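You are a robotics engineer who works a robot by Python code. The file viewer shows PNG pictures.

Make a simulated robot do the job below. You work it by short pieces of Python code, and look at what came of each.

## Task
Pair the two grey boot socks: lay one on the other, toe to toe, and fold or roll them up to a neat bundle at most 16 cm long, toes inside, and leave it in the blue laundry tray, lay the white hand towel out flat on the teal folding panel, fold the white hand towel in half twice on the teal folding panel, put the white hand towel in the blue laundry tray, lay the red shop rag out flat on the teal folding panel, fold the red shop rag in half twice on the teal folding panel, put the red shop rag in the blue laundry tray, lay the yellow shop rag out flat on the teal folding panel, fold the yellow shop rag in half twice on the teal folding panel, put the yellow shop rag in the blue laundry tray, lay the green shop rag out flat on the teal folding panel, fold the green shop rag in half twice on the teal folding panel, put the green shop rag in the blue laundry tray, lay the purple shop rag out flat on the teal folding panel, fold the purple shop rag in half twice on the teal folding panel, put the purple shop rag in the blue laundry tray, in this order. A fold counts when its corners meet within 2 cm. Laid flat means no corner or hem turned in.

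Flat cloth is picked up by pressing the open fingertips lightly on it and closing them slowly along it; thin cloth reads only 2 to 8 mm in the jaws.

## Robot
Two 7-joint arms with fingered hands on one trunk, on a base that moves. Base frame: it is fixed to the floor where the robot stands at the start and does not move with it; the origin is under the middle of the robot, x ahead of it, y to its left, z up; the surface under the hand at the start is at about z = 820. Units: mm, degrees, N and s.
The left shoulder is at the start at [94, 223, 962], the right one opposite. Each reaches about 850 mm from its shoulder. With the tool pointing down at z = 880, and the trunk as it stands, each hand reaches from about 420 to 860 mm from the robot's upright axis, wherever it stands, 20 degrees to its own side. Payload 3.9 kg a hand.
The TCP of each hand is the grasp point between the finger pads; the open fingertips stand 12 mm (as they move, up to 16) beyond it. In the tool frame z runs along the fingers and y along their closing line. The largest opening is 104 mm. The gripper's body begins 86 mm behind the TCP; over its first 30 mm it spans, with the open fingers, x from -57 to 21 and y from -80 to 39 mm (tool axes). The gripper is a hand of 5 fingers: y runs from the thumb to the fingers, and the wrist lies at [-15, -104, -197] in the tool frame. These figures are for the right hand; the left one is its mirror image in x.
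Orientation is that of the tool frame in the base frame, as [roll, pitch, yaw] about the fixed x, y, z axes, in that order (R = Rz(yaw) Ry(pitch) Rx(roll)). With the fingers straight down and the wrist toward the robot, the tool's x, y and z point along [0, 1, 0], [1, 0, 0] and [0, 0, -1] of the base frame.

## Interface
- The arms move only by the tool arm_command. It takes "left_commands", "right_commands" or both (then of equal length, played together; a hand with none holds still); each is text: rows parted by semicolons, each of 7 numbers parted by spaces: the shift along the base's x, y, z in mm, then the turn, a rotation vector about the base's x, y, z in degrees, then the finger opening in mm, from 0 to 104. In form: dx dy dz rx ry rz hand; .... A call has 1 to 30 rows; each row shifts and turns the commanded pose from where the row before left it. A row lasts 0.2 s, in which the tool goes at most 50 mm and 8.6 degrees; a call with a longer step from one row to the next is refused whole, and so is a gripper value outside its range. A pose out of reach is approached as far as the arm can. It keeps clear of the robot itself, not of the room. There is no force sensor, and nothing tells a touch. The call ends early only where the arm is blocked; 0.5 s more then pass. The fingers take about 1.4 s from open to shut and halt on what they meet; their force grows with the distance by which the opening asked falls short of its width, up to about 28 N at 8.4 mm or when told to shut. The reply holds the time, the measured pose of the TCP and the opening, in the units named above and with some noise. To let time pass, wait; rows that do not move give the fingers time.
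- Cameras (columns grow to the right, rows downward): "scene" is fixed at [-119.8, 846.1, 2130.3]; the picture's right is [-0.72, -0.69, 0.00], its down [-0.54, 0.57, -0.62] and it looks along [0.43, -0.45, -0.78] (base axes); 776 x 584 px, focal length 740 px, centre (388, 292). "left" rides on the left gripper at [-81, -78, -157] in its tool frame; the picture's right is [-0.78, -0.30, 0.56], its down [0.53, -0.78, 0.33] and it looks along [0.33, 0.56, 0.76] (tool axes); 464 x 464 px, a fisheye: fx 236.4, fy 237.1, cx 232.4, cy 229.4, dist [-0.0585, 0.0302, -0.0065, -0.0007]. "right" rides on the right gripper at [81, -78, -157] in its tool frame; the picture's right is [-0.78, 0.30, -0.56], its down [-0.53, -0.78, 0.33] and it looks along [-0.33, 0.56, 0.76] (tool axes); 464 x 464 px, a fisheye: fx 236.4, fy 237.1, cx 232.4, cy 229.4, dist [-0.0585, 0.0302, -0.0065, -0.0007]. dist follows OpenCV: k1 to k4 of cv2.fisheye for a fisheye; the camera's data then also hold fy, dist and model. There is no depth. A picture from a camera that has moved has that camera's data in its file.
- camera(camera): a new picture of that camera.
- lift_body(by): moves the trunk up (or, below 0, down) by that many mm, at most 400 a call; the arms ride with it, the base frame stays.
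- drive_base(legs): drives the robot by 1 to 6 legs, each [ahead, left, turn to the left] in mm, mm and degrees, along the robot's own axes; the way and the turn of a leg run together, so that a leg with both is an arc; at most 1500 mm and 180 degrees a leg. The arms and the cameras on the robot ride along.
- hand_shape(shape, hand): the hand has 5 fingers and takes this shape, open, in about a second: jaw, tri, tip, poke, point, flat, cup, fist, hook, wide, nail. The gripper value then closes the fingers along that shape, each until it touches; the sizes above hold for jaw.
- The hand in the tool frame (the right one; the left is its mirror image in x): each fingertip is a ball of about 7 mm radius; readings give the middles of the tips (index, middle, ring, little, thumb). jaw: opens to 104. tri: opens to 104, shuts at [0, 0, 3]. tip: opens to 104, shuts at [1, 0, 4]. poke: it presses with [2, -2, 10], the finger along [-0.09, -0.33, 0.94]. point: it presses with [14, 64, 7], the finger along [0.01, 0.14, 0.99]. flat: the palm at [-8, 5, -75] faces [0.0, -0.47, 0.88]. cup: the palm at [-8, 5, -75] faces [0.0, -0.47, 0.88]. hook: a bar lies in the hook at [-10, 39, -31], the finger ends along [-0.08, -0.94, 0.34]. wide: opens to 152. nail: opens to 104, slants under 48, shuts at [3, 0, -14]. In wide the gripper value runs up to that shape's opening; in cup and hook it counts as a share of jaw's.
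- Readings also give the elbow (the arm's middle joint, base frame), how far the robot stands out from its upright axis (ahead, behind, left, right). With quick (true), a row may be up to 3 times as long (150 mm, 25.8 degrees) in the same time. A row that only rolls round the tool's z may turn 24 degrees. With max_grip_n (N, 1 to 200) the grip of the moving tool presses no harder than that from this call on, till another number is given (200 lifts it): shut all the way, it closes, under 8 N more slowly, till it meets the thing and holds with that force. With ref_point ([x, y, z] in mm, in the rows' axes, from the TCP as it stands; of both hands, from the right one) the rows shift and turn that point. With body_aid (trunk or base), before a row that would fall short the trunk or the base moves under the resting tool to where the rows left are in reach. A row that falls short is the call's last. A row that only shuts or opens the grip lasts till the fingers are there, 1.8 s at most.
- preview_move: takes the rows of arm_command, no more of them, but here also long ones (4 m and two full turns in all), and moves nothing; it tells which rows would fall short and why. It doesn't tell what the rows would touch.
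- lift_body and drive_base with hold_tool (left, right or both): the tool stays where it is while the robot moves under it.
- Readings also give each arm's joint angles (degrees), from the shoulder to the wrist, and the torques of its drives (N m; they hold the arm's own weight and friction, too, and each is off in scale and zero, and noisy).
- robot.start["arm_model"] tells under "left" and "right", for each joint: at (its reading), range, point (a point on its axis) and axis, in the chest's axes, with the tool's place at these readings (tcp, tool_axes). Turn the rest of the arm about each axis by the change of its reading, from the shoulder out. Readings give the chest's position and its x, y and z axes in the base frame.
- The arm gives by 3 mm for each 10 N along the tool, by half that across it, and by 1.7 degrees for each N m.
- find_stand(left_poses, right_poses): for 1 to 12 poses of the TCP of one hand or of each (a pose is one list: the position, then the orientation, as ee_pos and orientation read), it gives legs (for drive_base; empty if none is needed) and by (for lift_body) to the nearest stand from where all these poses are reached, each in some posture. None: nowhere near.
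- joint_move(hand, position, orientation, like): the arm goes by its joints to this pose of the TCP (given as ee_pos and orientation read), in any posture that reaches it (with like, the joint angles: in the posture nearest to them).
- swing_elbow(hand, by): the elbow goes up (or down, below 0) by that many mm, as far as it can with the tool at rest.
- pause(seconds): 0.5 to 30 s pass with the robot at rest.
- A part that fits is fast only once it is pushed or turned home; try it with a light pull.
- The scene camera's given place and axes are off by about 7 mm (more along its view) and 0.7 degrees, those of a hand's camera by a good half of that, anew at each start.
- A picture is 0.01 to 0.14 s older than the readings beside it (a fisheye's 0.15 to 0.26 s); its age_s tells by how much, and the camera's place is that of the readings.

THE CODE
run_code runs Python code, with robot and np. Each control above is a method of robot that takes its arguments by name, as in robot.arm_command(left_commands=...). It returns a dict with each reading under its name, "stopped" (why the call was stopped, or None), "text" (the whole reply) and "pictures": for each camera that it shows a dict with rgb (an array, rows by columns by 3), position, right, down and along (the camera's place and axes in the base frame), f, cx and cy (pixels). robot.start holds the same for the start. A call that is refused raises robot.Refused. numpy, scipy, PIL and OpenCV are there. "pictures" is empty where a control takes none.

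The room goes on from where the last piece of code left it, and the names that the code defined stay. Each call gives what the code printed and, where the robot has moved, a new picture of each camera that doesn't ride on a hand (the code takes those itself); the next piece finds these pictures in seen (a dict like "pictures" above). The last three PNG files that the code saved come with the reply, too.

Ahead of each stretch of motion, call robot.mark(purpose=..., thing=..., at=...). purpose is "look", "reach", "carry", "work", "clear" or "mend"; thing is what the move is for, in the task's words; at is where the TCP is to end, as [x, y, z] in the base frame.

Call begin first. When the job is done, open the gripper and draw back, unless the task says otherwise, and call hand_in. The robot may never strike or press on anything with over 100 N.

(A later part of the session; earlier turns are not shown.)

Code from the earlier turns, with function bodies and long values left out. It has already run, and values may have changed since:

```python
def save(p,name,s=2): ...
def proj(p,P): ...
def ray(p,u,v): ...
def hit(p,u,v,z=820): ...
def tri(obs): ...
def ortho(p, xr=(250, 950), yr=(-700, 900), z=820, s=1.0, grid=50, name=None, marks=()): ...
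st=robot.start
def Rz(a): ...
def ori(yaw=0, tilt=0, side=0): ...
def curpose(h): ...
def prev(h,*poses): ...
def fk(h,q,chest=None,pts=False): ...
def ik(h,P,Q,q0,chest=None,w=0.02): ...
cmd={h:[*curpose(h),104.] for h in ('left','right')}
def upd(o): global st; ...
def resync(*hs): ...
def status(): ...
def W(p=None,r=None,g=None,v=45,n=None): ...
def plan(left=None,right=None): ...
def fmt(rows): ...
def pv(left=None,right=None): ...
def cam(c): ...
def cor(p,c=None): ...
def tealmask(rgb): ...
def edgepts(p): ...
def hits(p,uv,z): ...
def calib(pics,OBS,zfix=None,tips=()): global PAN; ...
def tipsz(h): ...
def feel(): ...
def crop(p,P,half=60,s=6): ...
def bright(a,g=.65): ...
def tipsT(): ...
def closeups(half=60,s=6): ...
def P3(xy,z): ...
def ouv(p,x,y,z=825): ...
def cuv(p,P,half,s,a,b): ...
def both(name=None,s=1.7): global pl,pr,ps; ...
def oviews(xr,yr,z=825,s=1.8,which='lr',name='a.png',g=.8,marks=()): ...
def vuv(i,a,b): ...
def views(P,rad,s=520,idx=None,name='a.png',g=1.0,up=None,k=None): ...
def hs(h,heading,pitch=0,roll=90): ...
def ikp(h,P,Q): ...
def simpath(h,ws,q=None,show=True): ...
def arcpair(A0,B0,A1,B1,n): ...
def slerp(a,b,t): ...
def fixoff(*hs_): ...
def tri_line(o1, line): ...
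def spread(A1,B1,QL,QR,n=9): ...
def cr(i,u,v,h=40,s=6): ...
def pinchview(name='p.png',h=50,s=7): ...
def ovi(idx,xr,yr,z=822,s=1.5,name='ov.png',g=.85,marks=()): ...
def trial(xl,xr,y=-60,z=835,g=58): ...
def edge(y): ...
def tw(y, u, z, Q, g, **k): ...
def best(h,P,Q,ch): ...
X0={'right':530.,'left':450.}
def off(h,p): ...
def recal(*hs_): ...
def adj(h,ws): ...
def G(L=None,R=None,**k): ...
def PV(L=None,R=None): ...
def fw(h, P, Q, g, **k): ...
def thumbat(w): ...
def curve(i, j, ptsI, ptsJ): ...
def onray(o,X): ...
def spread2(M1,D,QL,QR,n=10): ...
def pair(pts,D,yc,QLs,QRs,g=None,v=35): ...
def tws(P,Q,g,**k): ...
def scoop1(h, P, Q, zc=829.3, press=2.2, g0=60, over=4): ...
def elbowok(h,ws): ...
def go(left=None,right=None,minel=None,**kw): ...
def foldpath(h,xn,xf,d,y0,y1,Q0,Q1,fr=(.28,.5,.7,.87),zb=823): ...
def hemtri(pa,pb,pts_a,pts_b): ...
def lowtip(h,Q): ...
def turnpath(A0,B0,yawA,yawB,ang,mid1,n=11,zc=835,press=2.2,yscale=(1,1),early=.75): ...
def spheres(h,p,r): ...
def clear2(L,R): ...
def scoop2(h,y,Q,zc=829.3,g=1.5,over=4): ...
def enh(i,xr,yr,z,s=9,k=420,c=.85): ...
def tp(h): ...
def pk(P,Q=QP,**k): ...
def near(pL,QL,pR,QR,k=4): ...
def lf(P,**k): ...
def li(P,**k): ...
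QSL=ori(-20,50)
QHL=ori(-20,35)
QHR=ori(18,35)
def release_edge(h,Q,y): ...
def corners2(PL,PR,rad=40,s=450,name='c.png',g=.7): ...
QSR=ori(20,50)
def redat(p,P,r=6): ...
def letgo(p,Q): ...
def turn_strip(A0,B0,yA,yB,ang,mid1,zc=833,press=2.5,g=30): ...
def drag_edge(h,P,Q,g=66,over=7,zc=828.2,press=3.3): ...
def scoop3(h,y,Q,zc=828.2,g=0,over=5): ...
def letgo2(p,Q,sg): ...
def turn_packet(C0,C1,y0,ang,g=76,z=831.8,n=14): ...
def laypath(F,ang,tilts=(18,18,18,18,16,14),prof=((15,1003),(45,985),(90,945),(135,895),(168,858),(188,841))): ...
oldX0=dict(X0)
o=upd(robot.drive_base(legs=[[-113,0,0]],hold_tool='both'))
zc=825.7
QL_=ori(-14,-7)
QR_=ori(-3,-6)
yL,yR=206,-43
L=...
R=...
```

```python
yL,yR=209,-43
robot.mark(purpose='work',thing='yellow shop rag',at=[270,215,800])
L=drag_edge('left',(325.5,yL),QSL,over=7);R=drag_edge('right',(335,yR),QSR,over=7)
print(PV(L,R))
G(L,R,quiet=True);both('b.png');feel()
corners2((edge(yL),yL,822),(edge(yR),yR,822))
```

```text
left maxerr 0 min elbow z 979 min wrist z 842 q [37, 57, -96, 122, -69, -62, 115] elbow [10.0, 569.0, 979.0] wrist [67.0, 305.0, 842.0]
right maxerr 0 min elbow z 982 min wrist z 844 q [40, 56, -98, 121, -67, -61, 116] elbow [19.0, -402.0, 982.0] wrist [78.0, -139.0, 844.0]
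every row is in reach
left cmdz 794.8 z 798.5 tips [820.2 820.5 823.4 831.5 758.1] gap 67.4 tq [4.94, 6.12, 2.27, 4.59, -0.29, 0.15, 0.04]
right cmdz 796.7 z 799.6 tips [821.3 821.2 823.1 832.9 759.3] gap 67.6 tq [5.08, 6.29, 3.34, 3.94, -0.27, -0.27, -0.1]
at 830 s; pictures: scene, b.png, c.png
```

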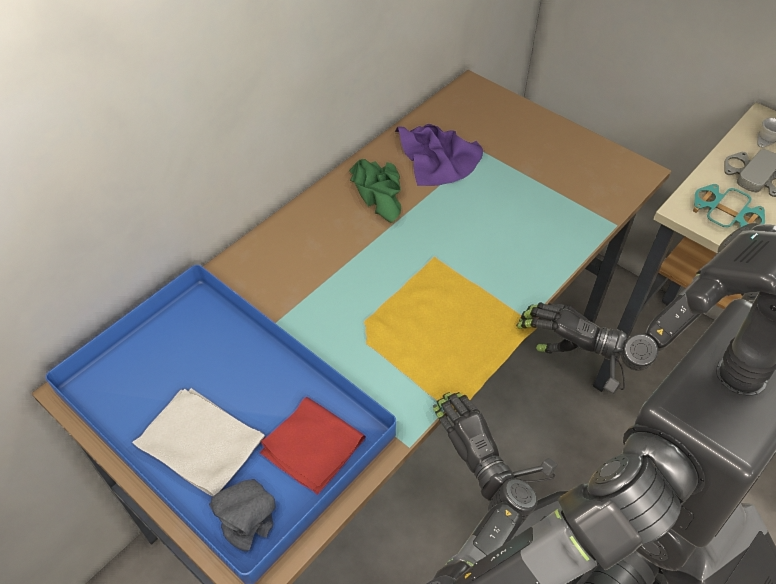

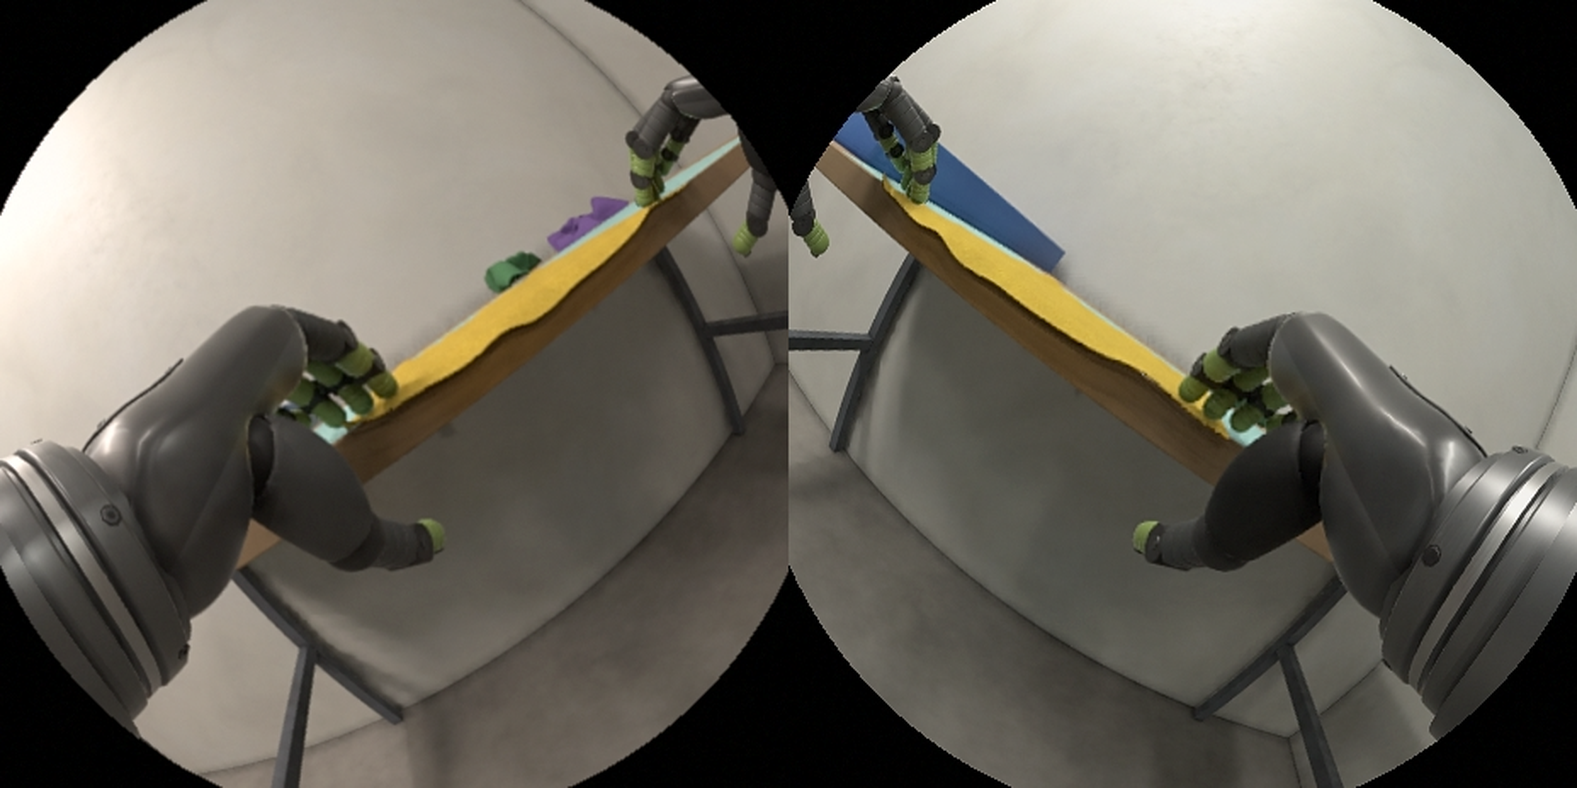

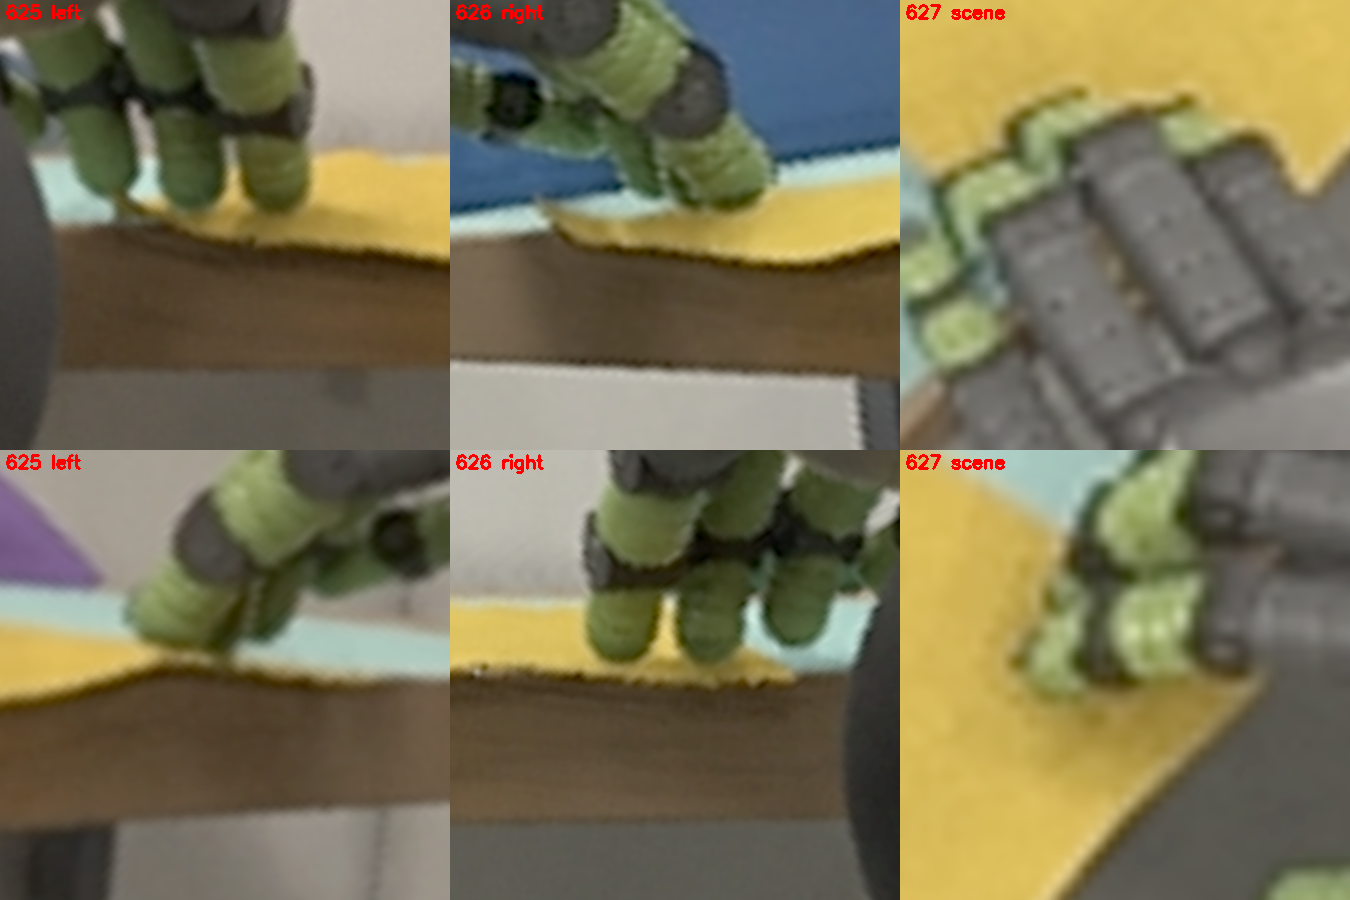

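```python
robot.mark(purpose='work',thing='yellow shop rag',at=[290,210,855])
L=scoop3('left',yL,QSL);R=scoop3('right',yR,QSR)
L+=[W(L[2]['p']+[6,0,26],QSL,0,n=2)];R+=[W(R[2]['p']+[6,0,26],QSR,0,n=2)]
G(L,R,quiet=True,max_grip_n=12);both('b.png');feel()
corners2(tp('left'),tp('right'))
```

```text
left cmdz 856.1 z 857.1 tips [855.5 859.3 849.8 859.5 835. ] gap 13.6 tq [8.42, 5.58, 4.19, 4.94, -1.12, -0.06, 0.05]
right cmdz 858.0 z 858.6 tips [875.9 851.  863.6 871.8 851.5] gap 9.1 tq [7.27, 5.83, 5.62, 4.4, -1.14, -0.46, 0.06]
at 833 s; pictures: scene, b.png, c.png
```

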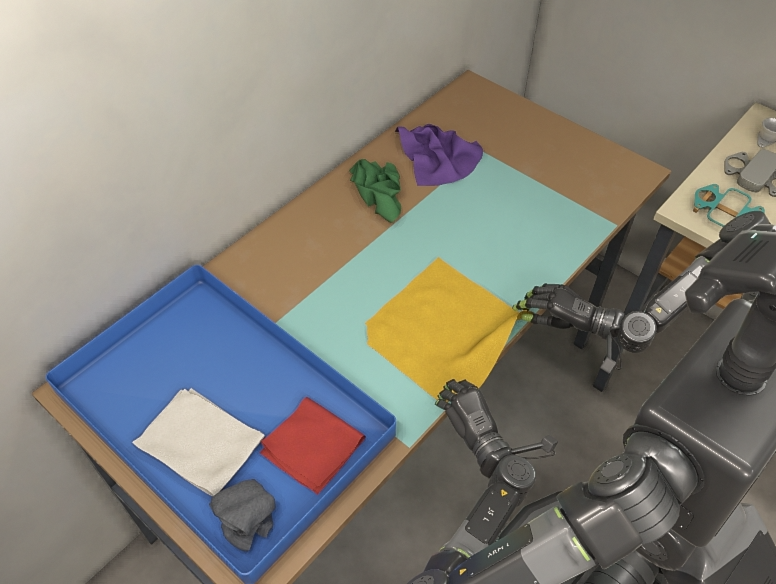

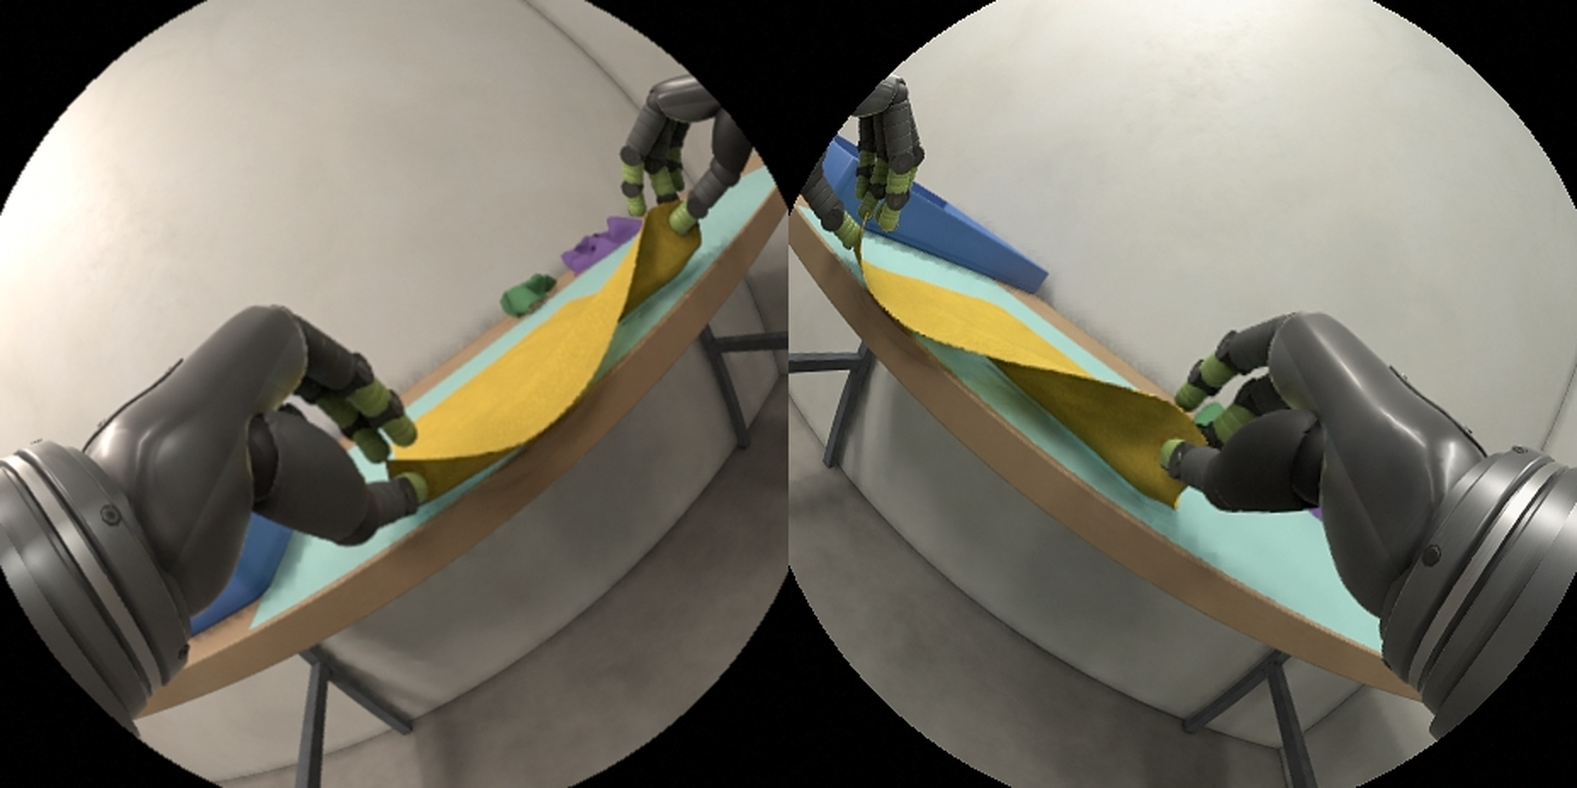

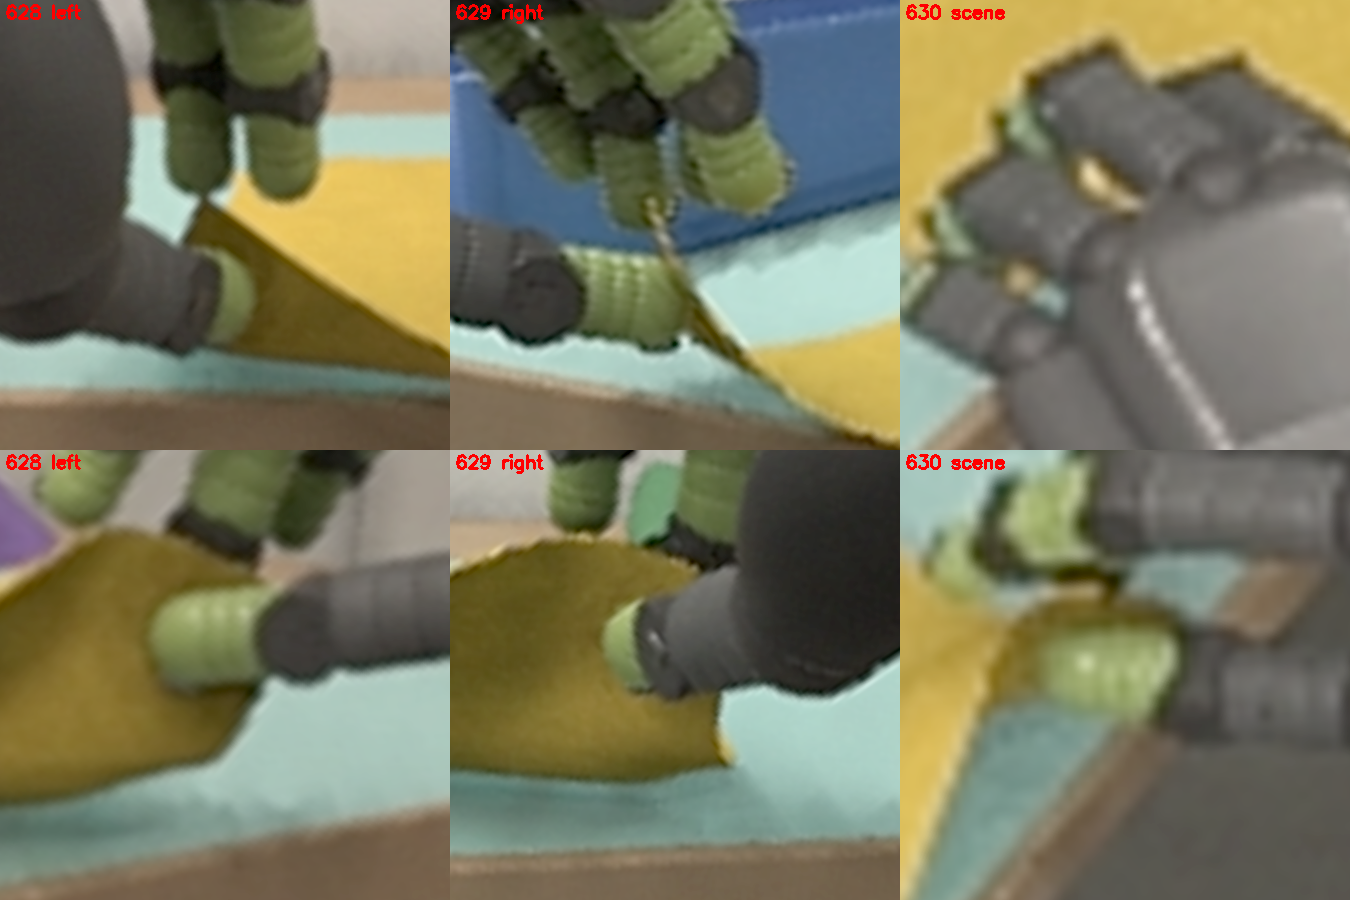

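```python
print(st['left_fingertips'],st['right_fingertips'])
o=robot.camera(camera='left');print([k for k in o.keys()])
o=upd(robot.pause(seconds=0.5));print(st['left_fingertips'],st['right_fingertips']);feel()
both('b.png');corners2(tp('left'),tp('right'))
```

```text
[[-6.3, 10.6, 4.1], [10.2, 15.3, 3.9], [27.8, -0.2, 0.3], [41.6, 2.4, -11.6], [0.6, -17.6, 2.5]] [[5.9, 34.9, 3.8], [-11.1, 3.9, 5.6], [-27.8, 15.7, 0.1], [-41.9, 16.3, -12.0], [2.1, 0.9, 1.2]]
['stopped', 'text', 'taken', 'pictures']
[[-6.1, 5.6, 4.3], [11.1, 0.0, 3.9], [27.6, -0.7, -0.3], [42.6, 2.0, -11.9], [0.6, -10.6, 2.6]] [[6.1, 33.2, 4.8], [-10.9, 2.7, 5.4], [-27.8, 13.5, 0.4], [-42.6, 16.3, -12.6], [3.6, 1.0, 2.2]]
left cmdz 856.1 z 857.0 tips [851.5 847.5 849.7 859.2 840.2] gap 0.0 tq [8.07, 4.65, 4.24, 5.27, -1.05, -0.17, -0.02]
right cmdz 858.0 z 858.3 tips [873.7 849.9 861.4 871.8 850.7] gap 7.2 tq [7.61, 5.37, 5.33, 4.51, -1.08, -0.47, -0.03]
at 835 s; pictures: scene, b.png, c.png
```

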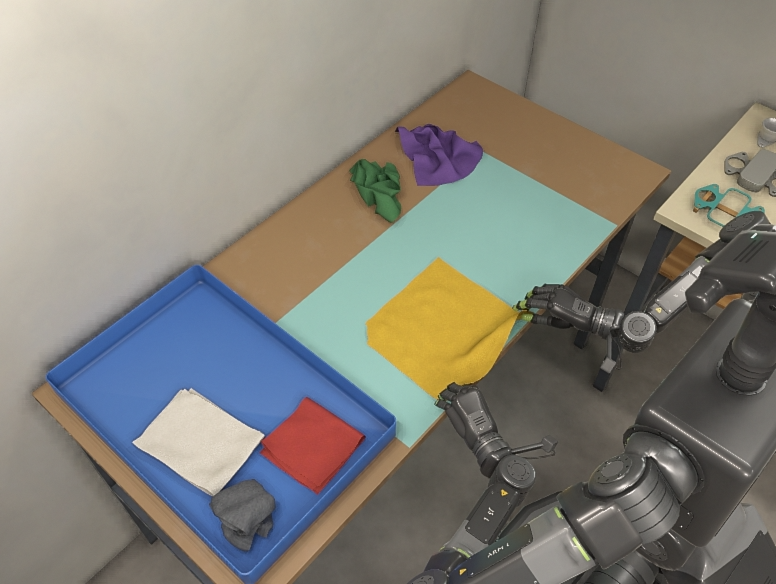

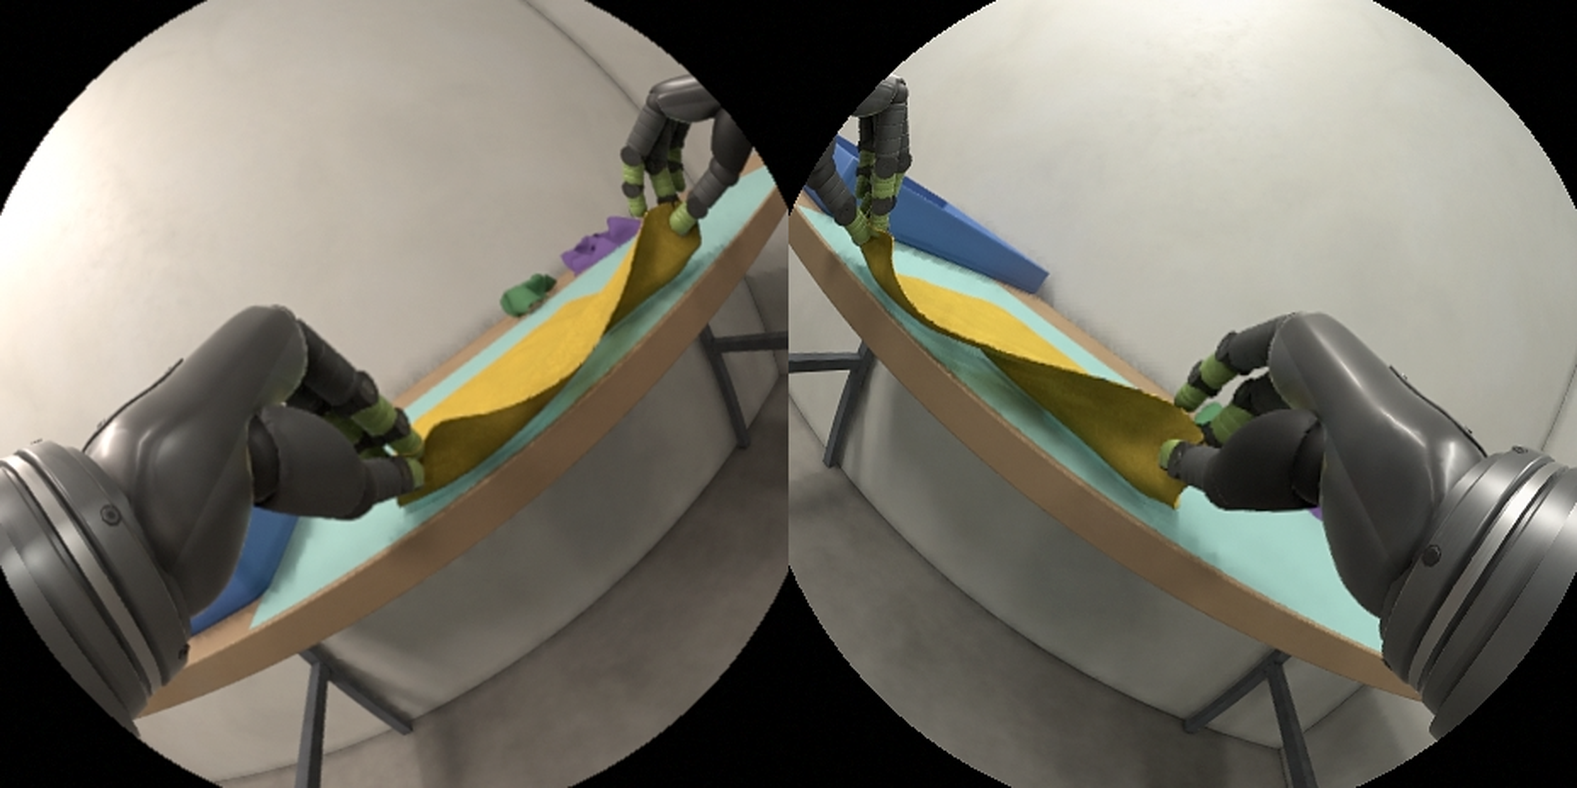

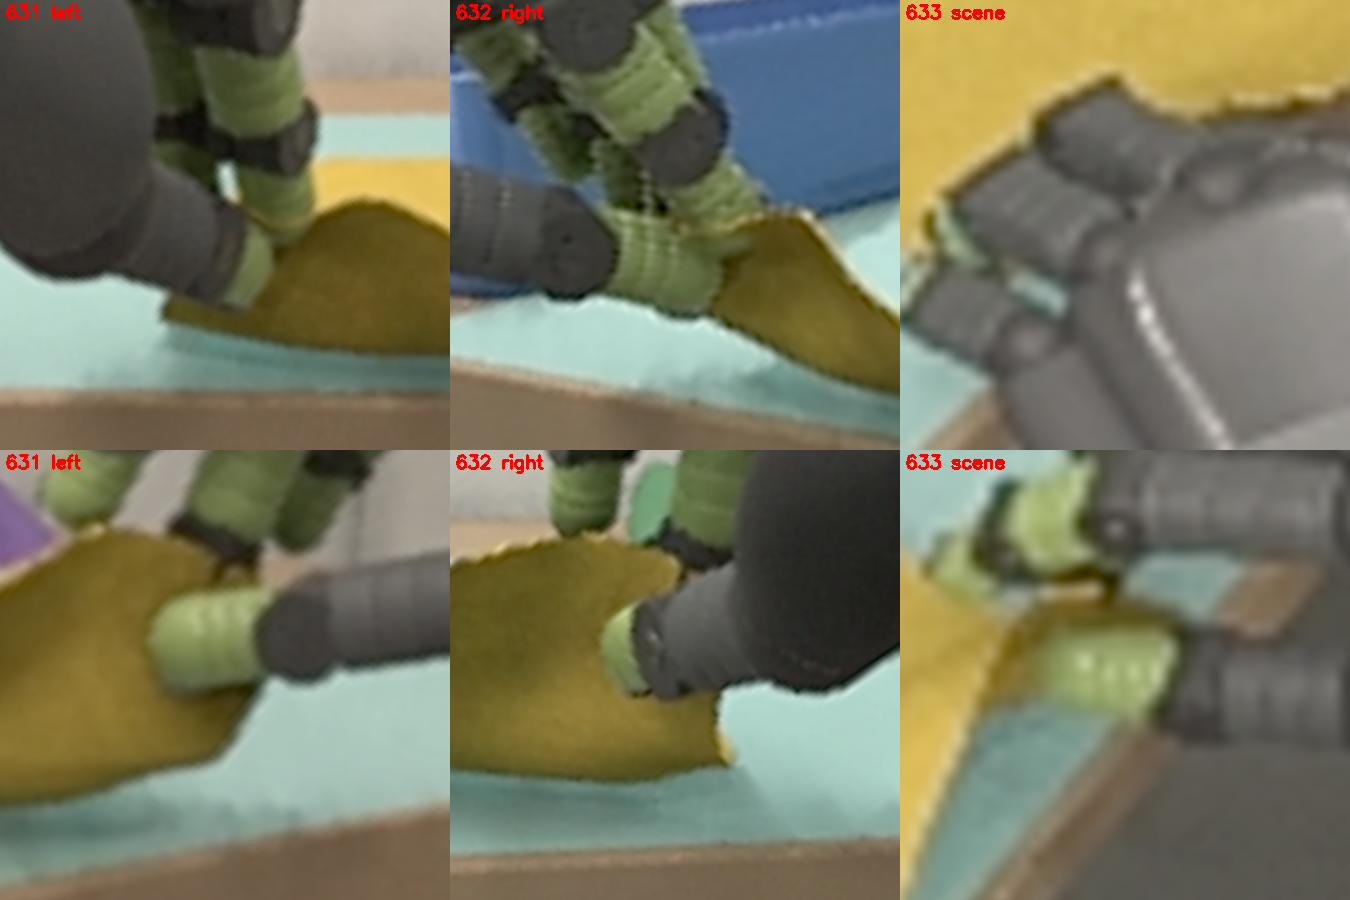

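```python
robot.mark(purpose='work',thing='yellow shop rag',at=[610,205,1135])
print(tp('left'),tp('right'))
L,R=pair([(312,885),(390,985)],[253,254],82,[ori(-20,47),QHL],[ori(20,47),QHR],v=30)
print([w['p'].round() for w in L],[w['p'].round() for w in R],PV(L,R))
G(L,R,quiet=True);both('b.png');print(st['left_fingertips'],st['right_fingertips'])
corners2(tp('left'),tp('right'))
```

```text
[285.50234351 209.13290209 857.65172429] [297.34634351 -43.13290209 857.65172429]
left maxerr 0 min elbow z 1009 min wrist z 922 q [79, 59, -86, 130, 10, -53, 78] elbow [88.0, 574.0, 1098.0] wrist [202.0, 294.0, 1086.0]
right maxerr 0 min elbow z 1017 min wrist z 924 q [82, 55, -89, 128, 10, -55, 80] elbow [101.0, -399.0, 1105.0] wrist [212.0, -118.0, 1088.0]
[array([306., 208., 885.]), array([384., 212., 985.])] [array([318., -45., 885.]), array([396., -42., 985.])] every row is in reach
[[-5.5, 3.2, 3.7], [11.1, 0.0, 3.9], [27.6, -0.7, -0.3], [42.6, 2.0, -11.9], [-0.4, -5.9, 3.6]] [[6.1, 33.2, 4.8], [-10.9, 2.7, 5.4], [-27.8, 13.5, 0.4], [-42.6, 16.3, -12.6], [3.6, 1.0, 2.2]]
at 837 s; pictures: scene, b.png, c.png
```

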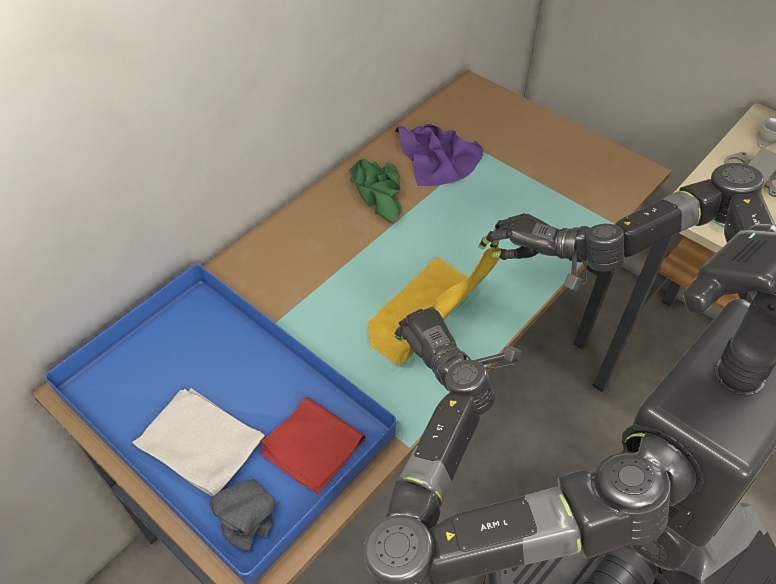

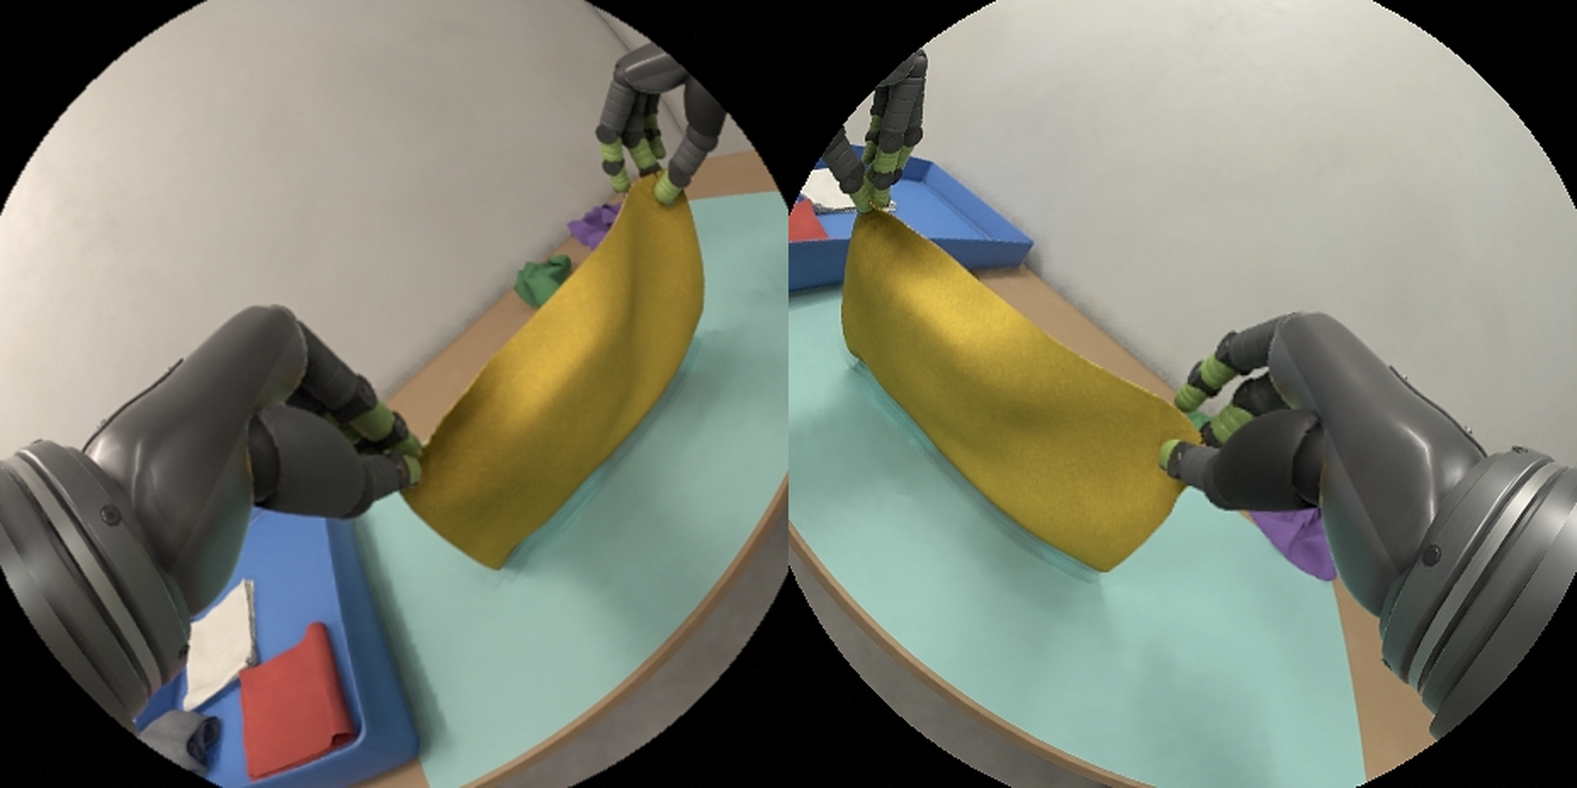

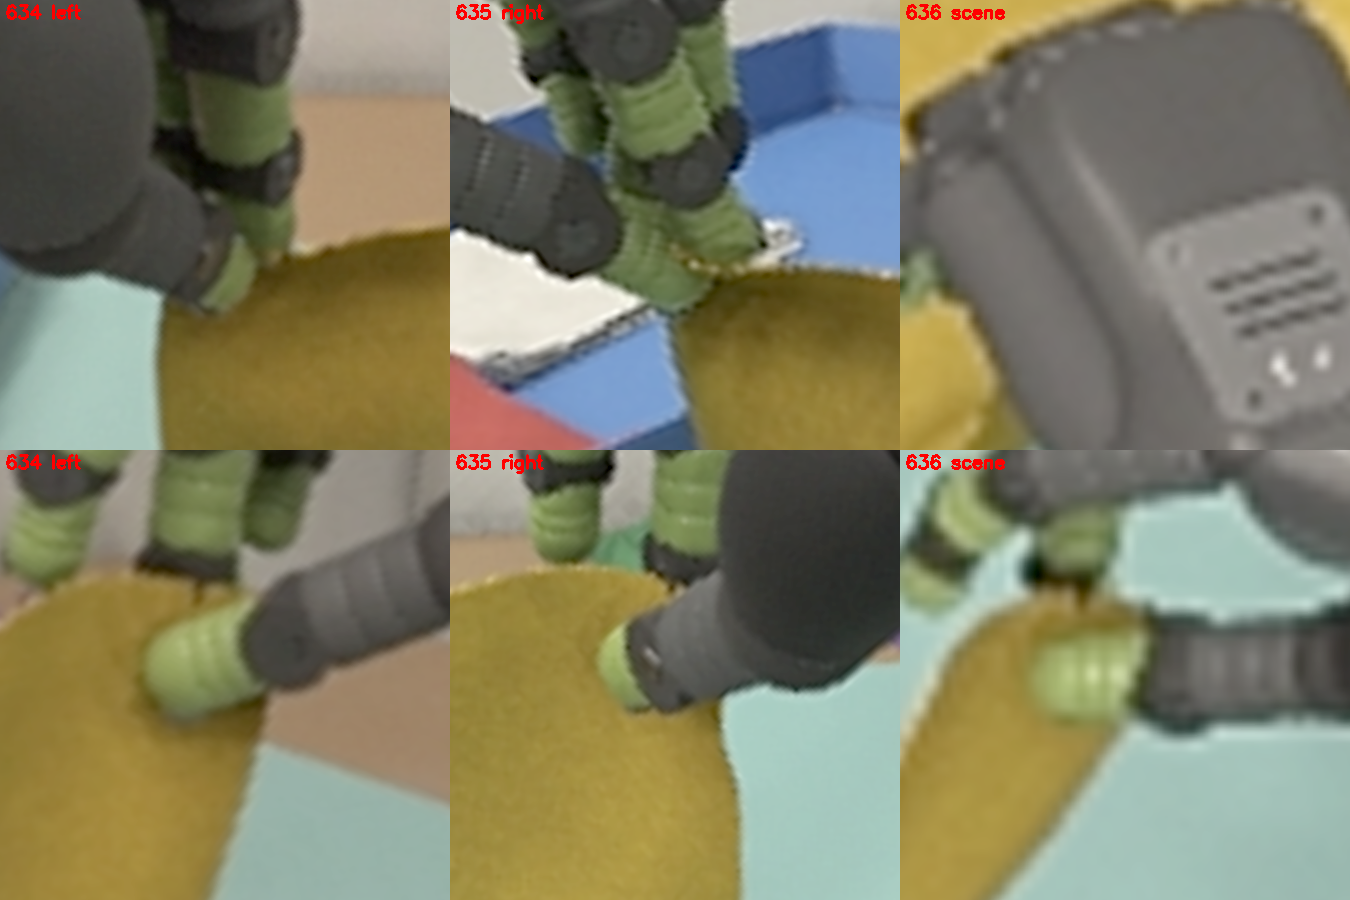

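```python
L,R=pair([(500,1075),(600,1140)],256,74,QHL,QHR,v=30)
print(PV(L,R))
G(L,R,quiet=True);both('b.png');print(st['left_fingertips'],st['right_fingertips'])
views((600,90,950),220,s=520,name='c.png',g=.9)
```

```text
left maxerr 0 min elbow z 1105 min wrist z 1104 q [102, 36, -86, 78, 57, -36, 40] elbow [180.0, 482.0, 1186.0] wrist [412.0, 297.0, 1243.0]
right maxerr 0 min elbow z 1112 min wrist z 1106 q [104, 33, -88, 74, 55, -36, 43] elbow [186.0, -301.0, 1194.0] wrist [421.0, -117.0, 1245.0]
every row is in reach
[[-5.5, 3.2, 3.7], [11.1, 0.0, 3.9], [27.6, -0.7, -0.3], [42.6, 2.0, -11.9], [-0.4, -5.9, 3.6]] [[6.5, 29.6, 3.3], [-10.5, -2.8, 3.1], [-28.4, 10.1, -0.2], [-41.5, 12.3, -11.4], [3.4, 10.1, -0.1]]
at 841 s; pictures: scene, b.png, c.png
```

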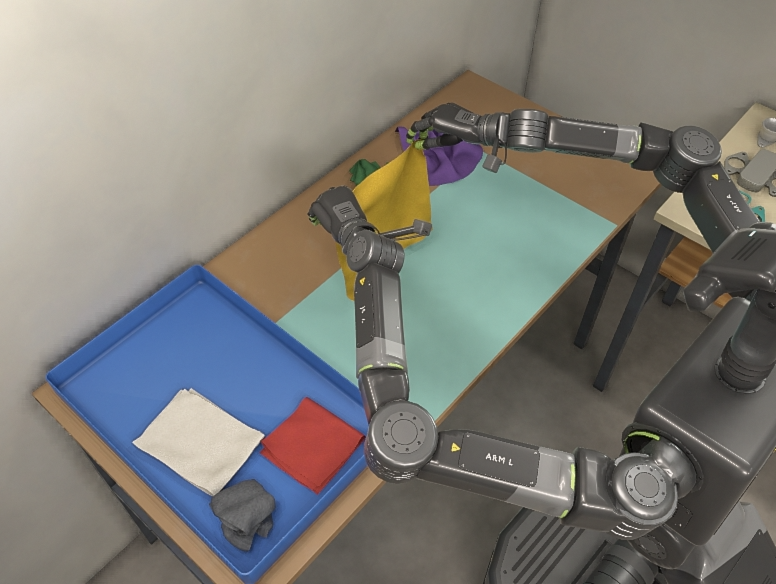

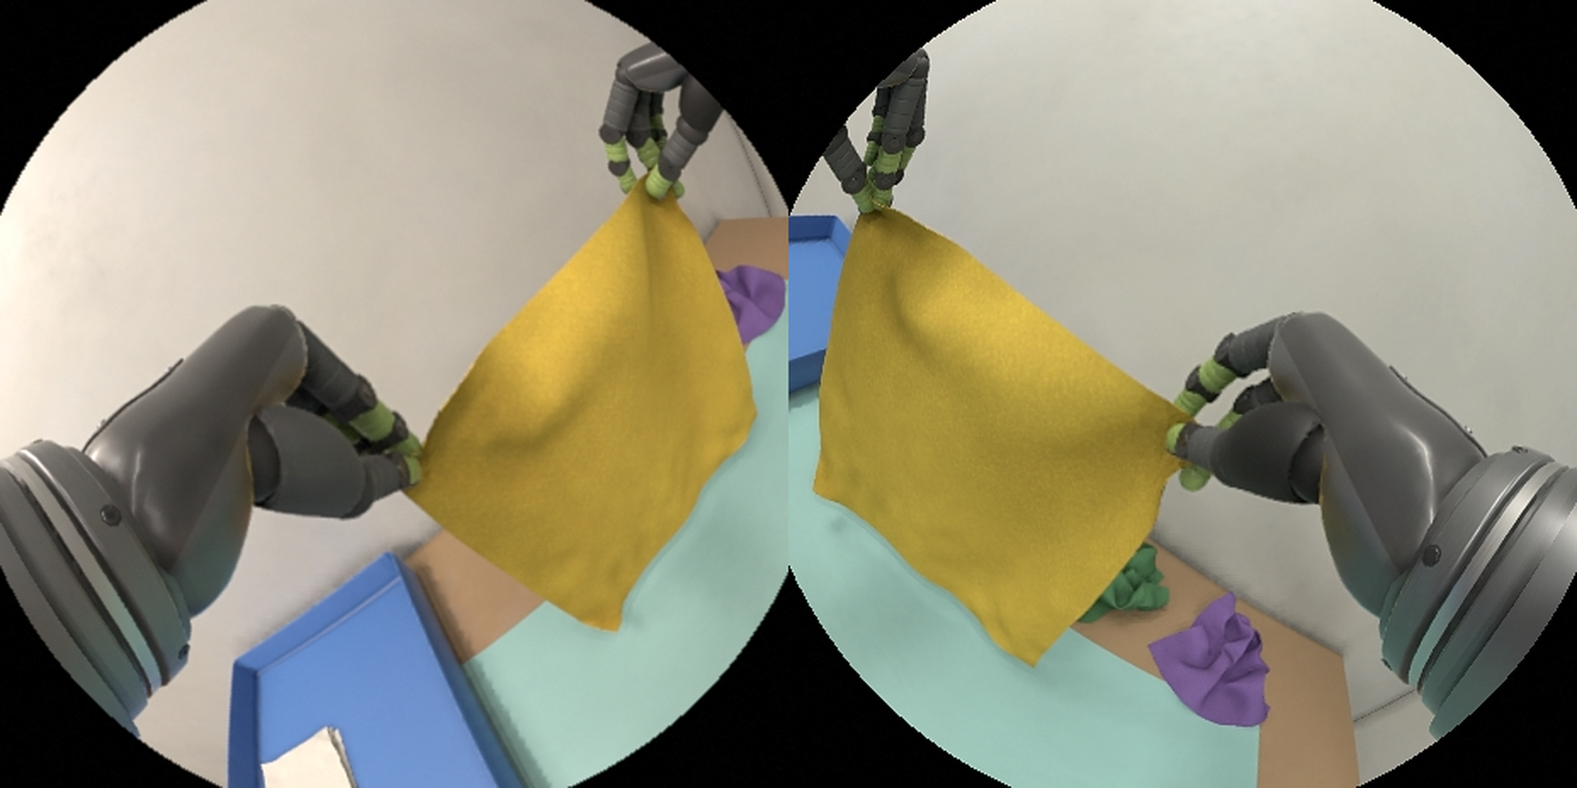

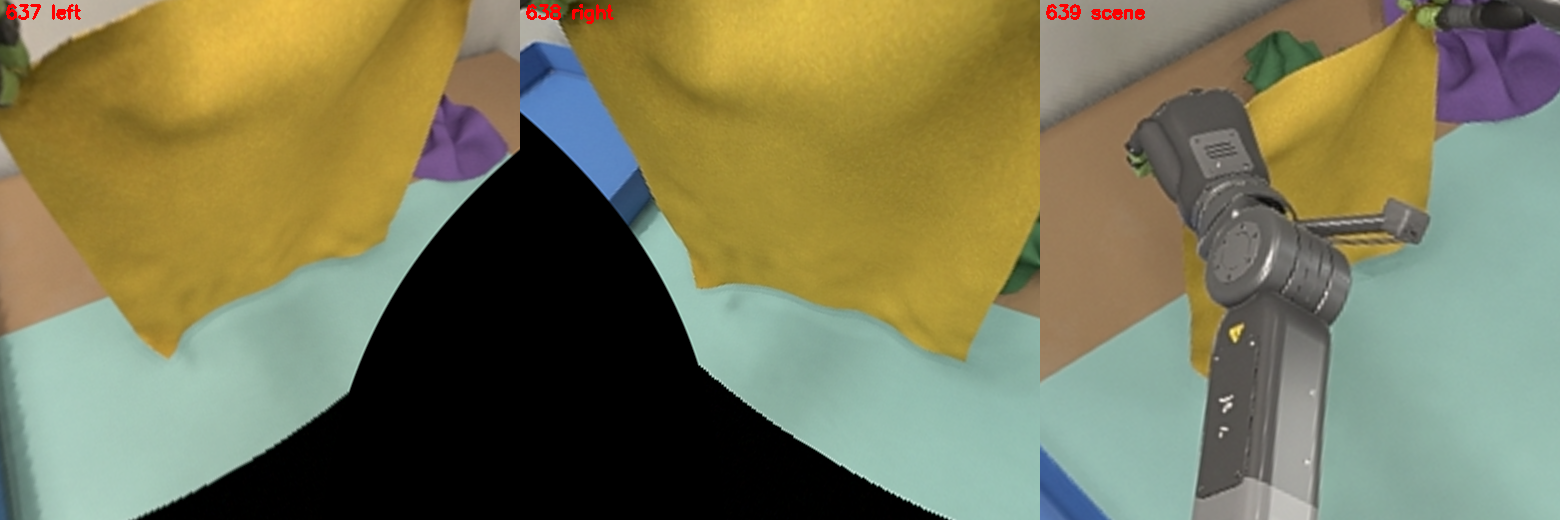

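```python
print(tri([vuv(637,170,358),vuv(638,698,290)]),tri([vuv(637,386,240),vuv(638,966,361)]))
curve(637,638,[(120,300),(140,335),(190,322),(240,295),(290,272),(350,256)],[(650,190),(690,250),(698,290),(740,284),(800,300),(860,312),(910,335),(966,361)])
print(tp('left'),tp('right'))
```

```text
(array([581.1, 183.6, 865.8]), [2.0, 2.0]) (array([614.4, -82.6, 875.7]), [1.2, 1.2])
(120, 300) [663. 210.] (array([597.6, 205.1, 964.1]), [0.1, 0.1])
(140, 335) [691. 253.] (array([603.8, 201.7, 890.5]), [0.1, 0.1])
(190, 322) [815. 303.] (array([759.7, 124.6, 575.6]), [0.1, 0.1])
(240, 295) [852. 310.] (array([722.8,  46.7, 674.1]), [0.0, 0.0])
(290, 272) [691. 255.] (array([ 531.4,  109. , 1035.1]), [0.2, 0.2])
(350, 256) [780. 295.] (array([ 540.2,   55.2, 1011.7]), [0.0, 0.0])
[ 593.67064055  214.57664569 1140.        ] [ 605.72989193  -41.1391623  1140.        ]
at 841 s; pictures: none, as the robot has not moved
```

```python
robot.mark(purpose='work',thing='yellow shop rag',at=[320,202,838])
pts=[(612,1100),(548,1083),(470,1023),(395,938),(348,872),(326,838)]
tl=[35,35,38,43,48,50]
L,R=pair(pts,255,74,[ori(-20,t) for t in tl],[ori(20,t) for t in tl],v=26)
L[-1]['v']=R[-1]['v']=15
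print(PV(L,R),[w['p'].round() for w in (L[-1],R[-1])])
G(L,R,quiet=True);both('b.png');print(st['left_fingertips'],st['right_fingertips'])
oviews((270,690),(-100,280),z=823,s=1.35,which='lrs',name='c.png',g=.9)
```

```text
left maxerr 0 min elbow z 977 min wrist z 884 q [38, 55, -84, 123, -57, -54, 107] elbow [25.0, 562.0, 977.0] wrist [120.0, 290.0, 884.0]
right maxerr 0 min elbow z 986 min wrist z 885 q [38, 57, -83, 121, -57, -50, 109] elbow [18.0, -404.0, 986.0] wrist [132.0, -142.0, 885.0]
every row is in reach [array([320., 201., 838.]), array([332., -54., 838.])]
[[-5.5, 3.2, 3.7], [11.1, 0.0, 3.9], [27.6, -0.7, -0.3], [42.6, 2.0, -11.9], [-0.4, -5.9, 3.6]] [[6.5, 29.6, 3.3], [-10.5, -2.8, 3.1], [-28.4, 10.1, -0.2], [-41.5, 12.3, -11.4], [3.4, 10.1, -0.1]]
at 849 s; pictures: scene, b.png, c.png
```

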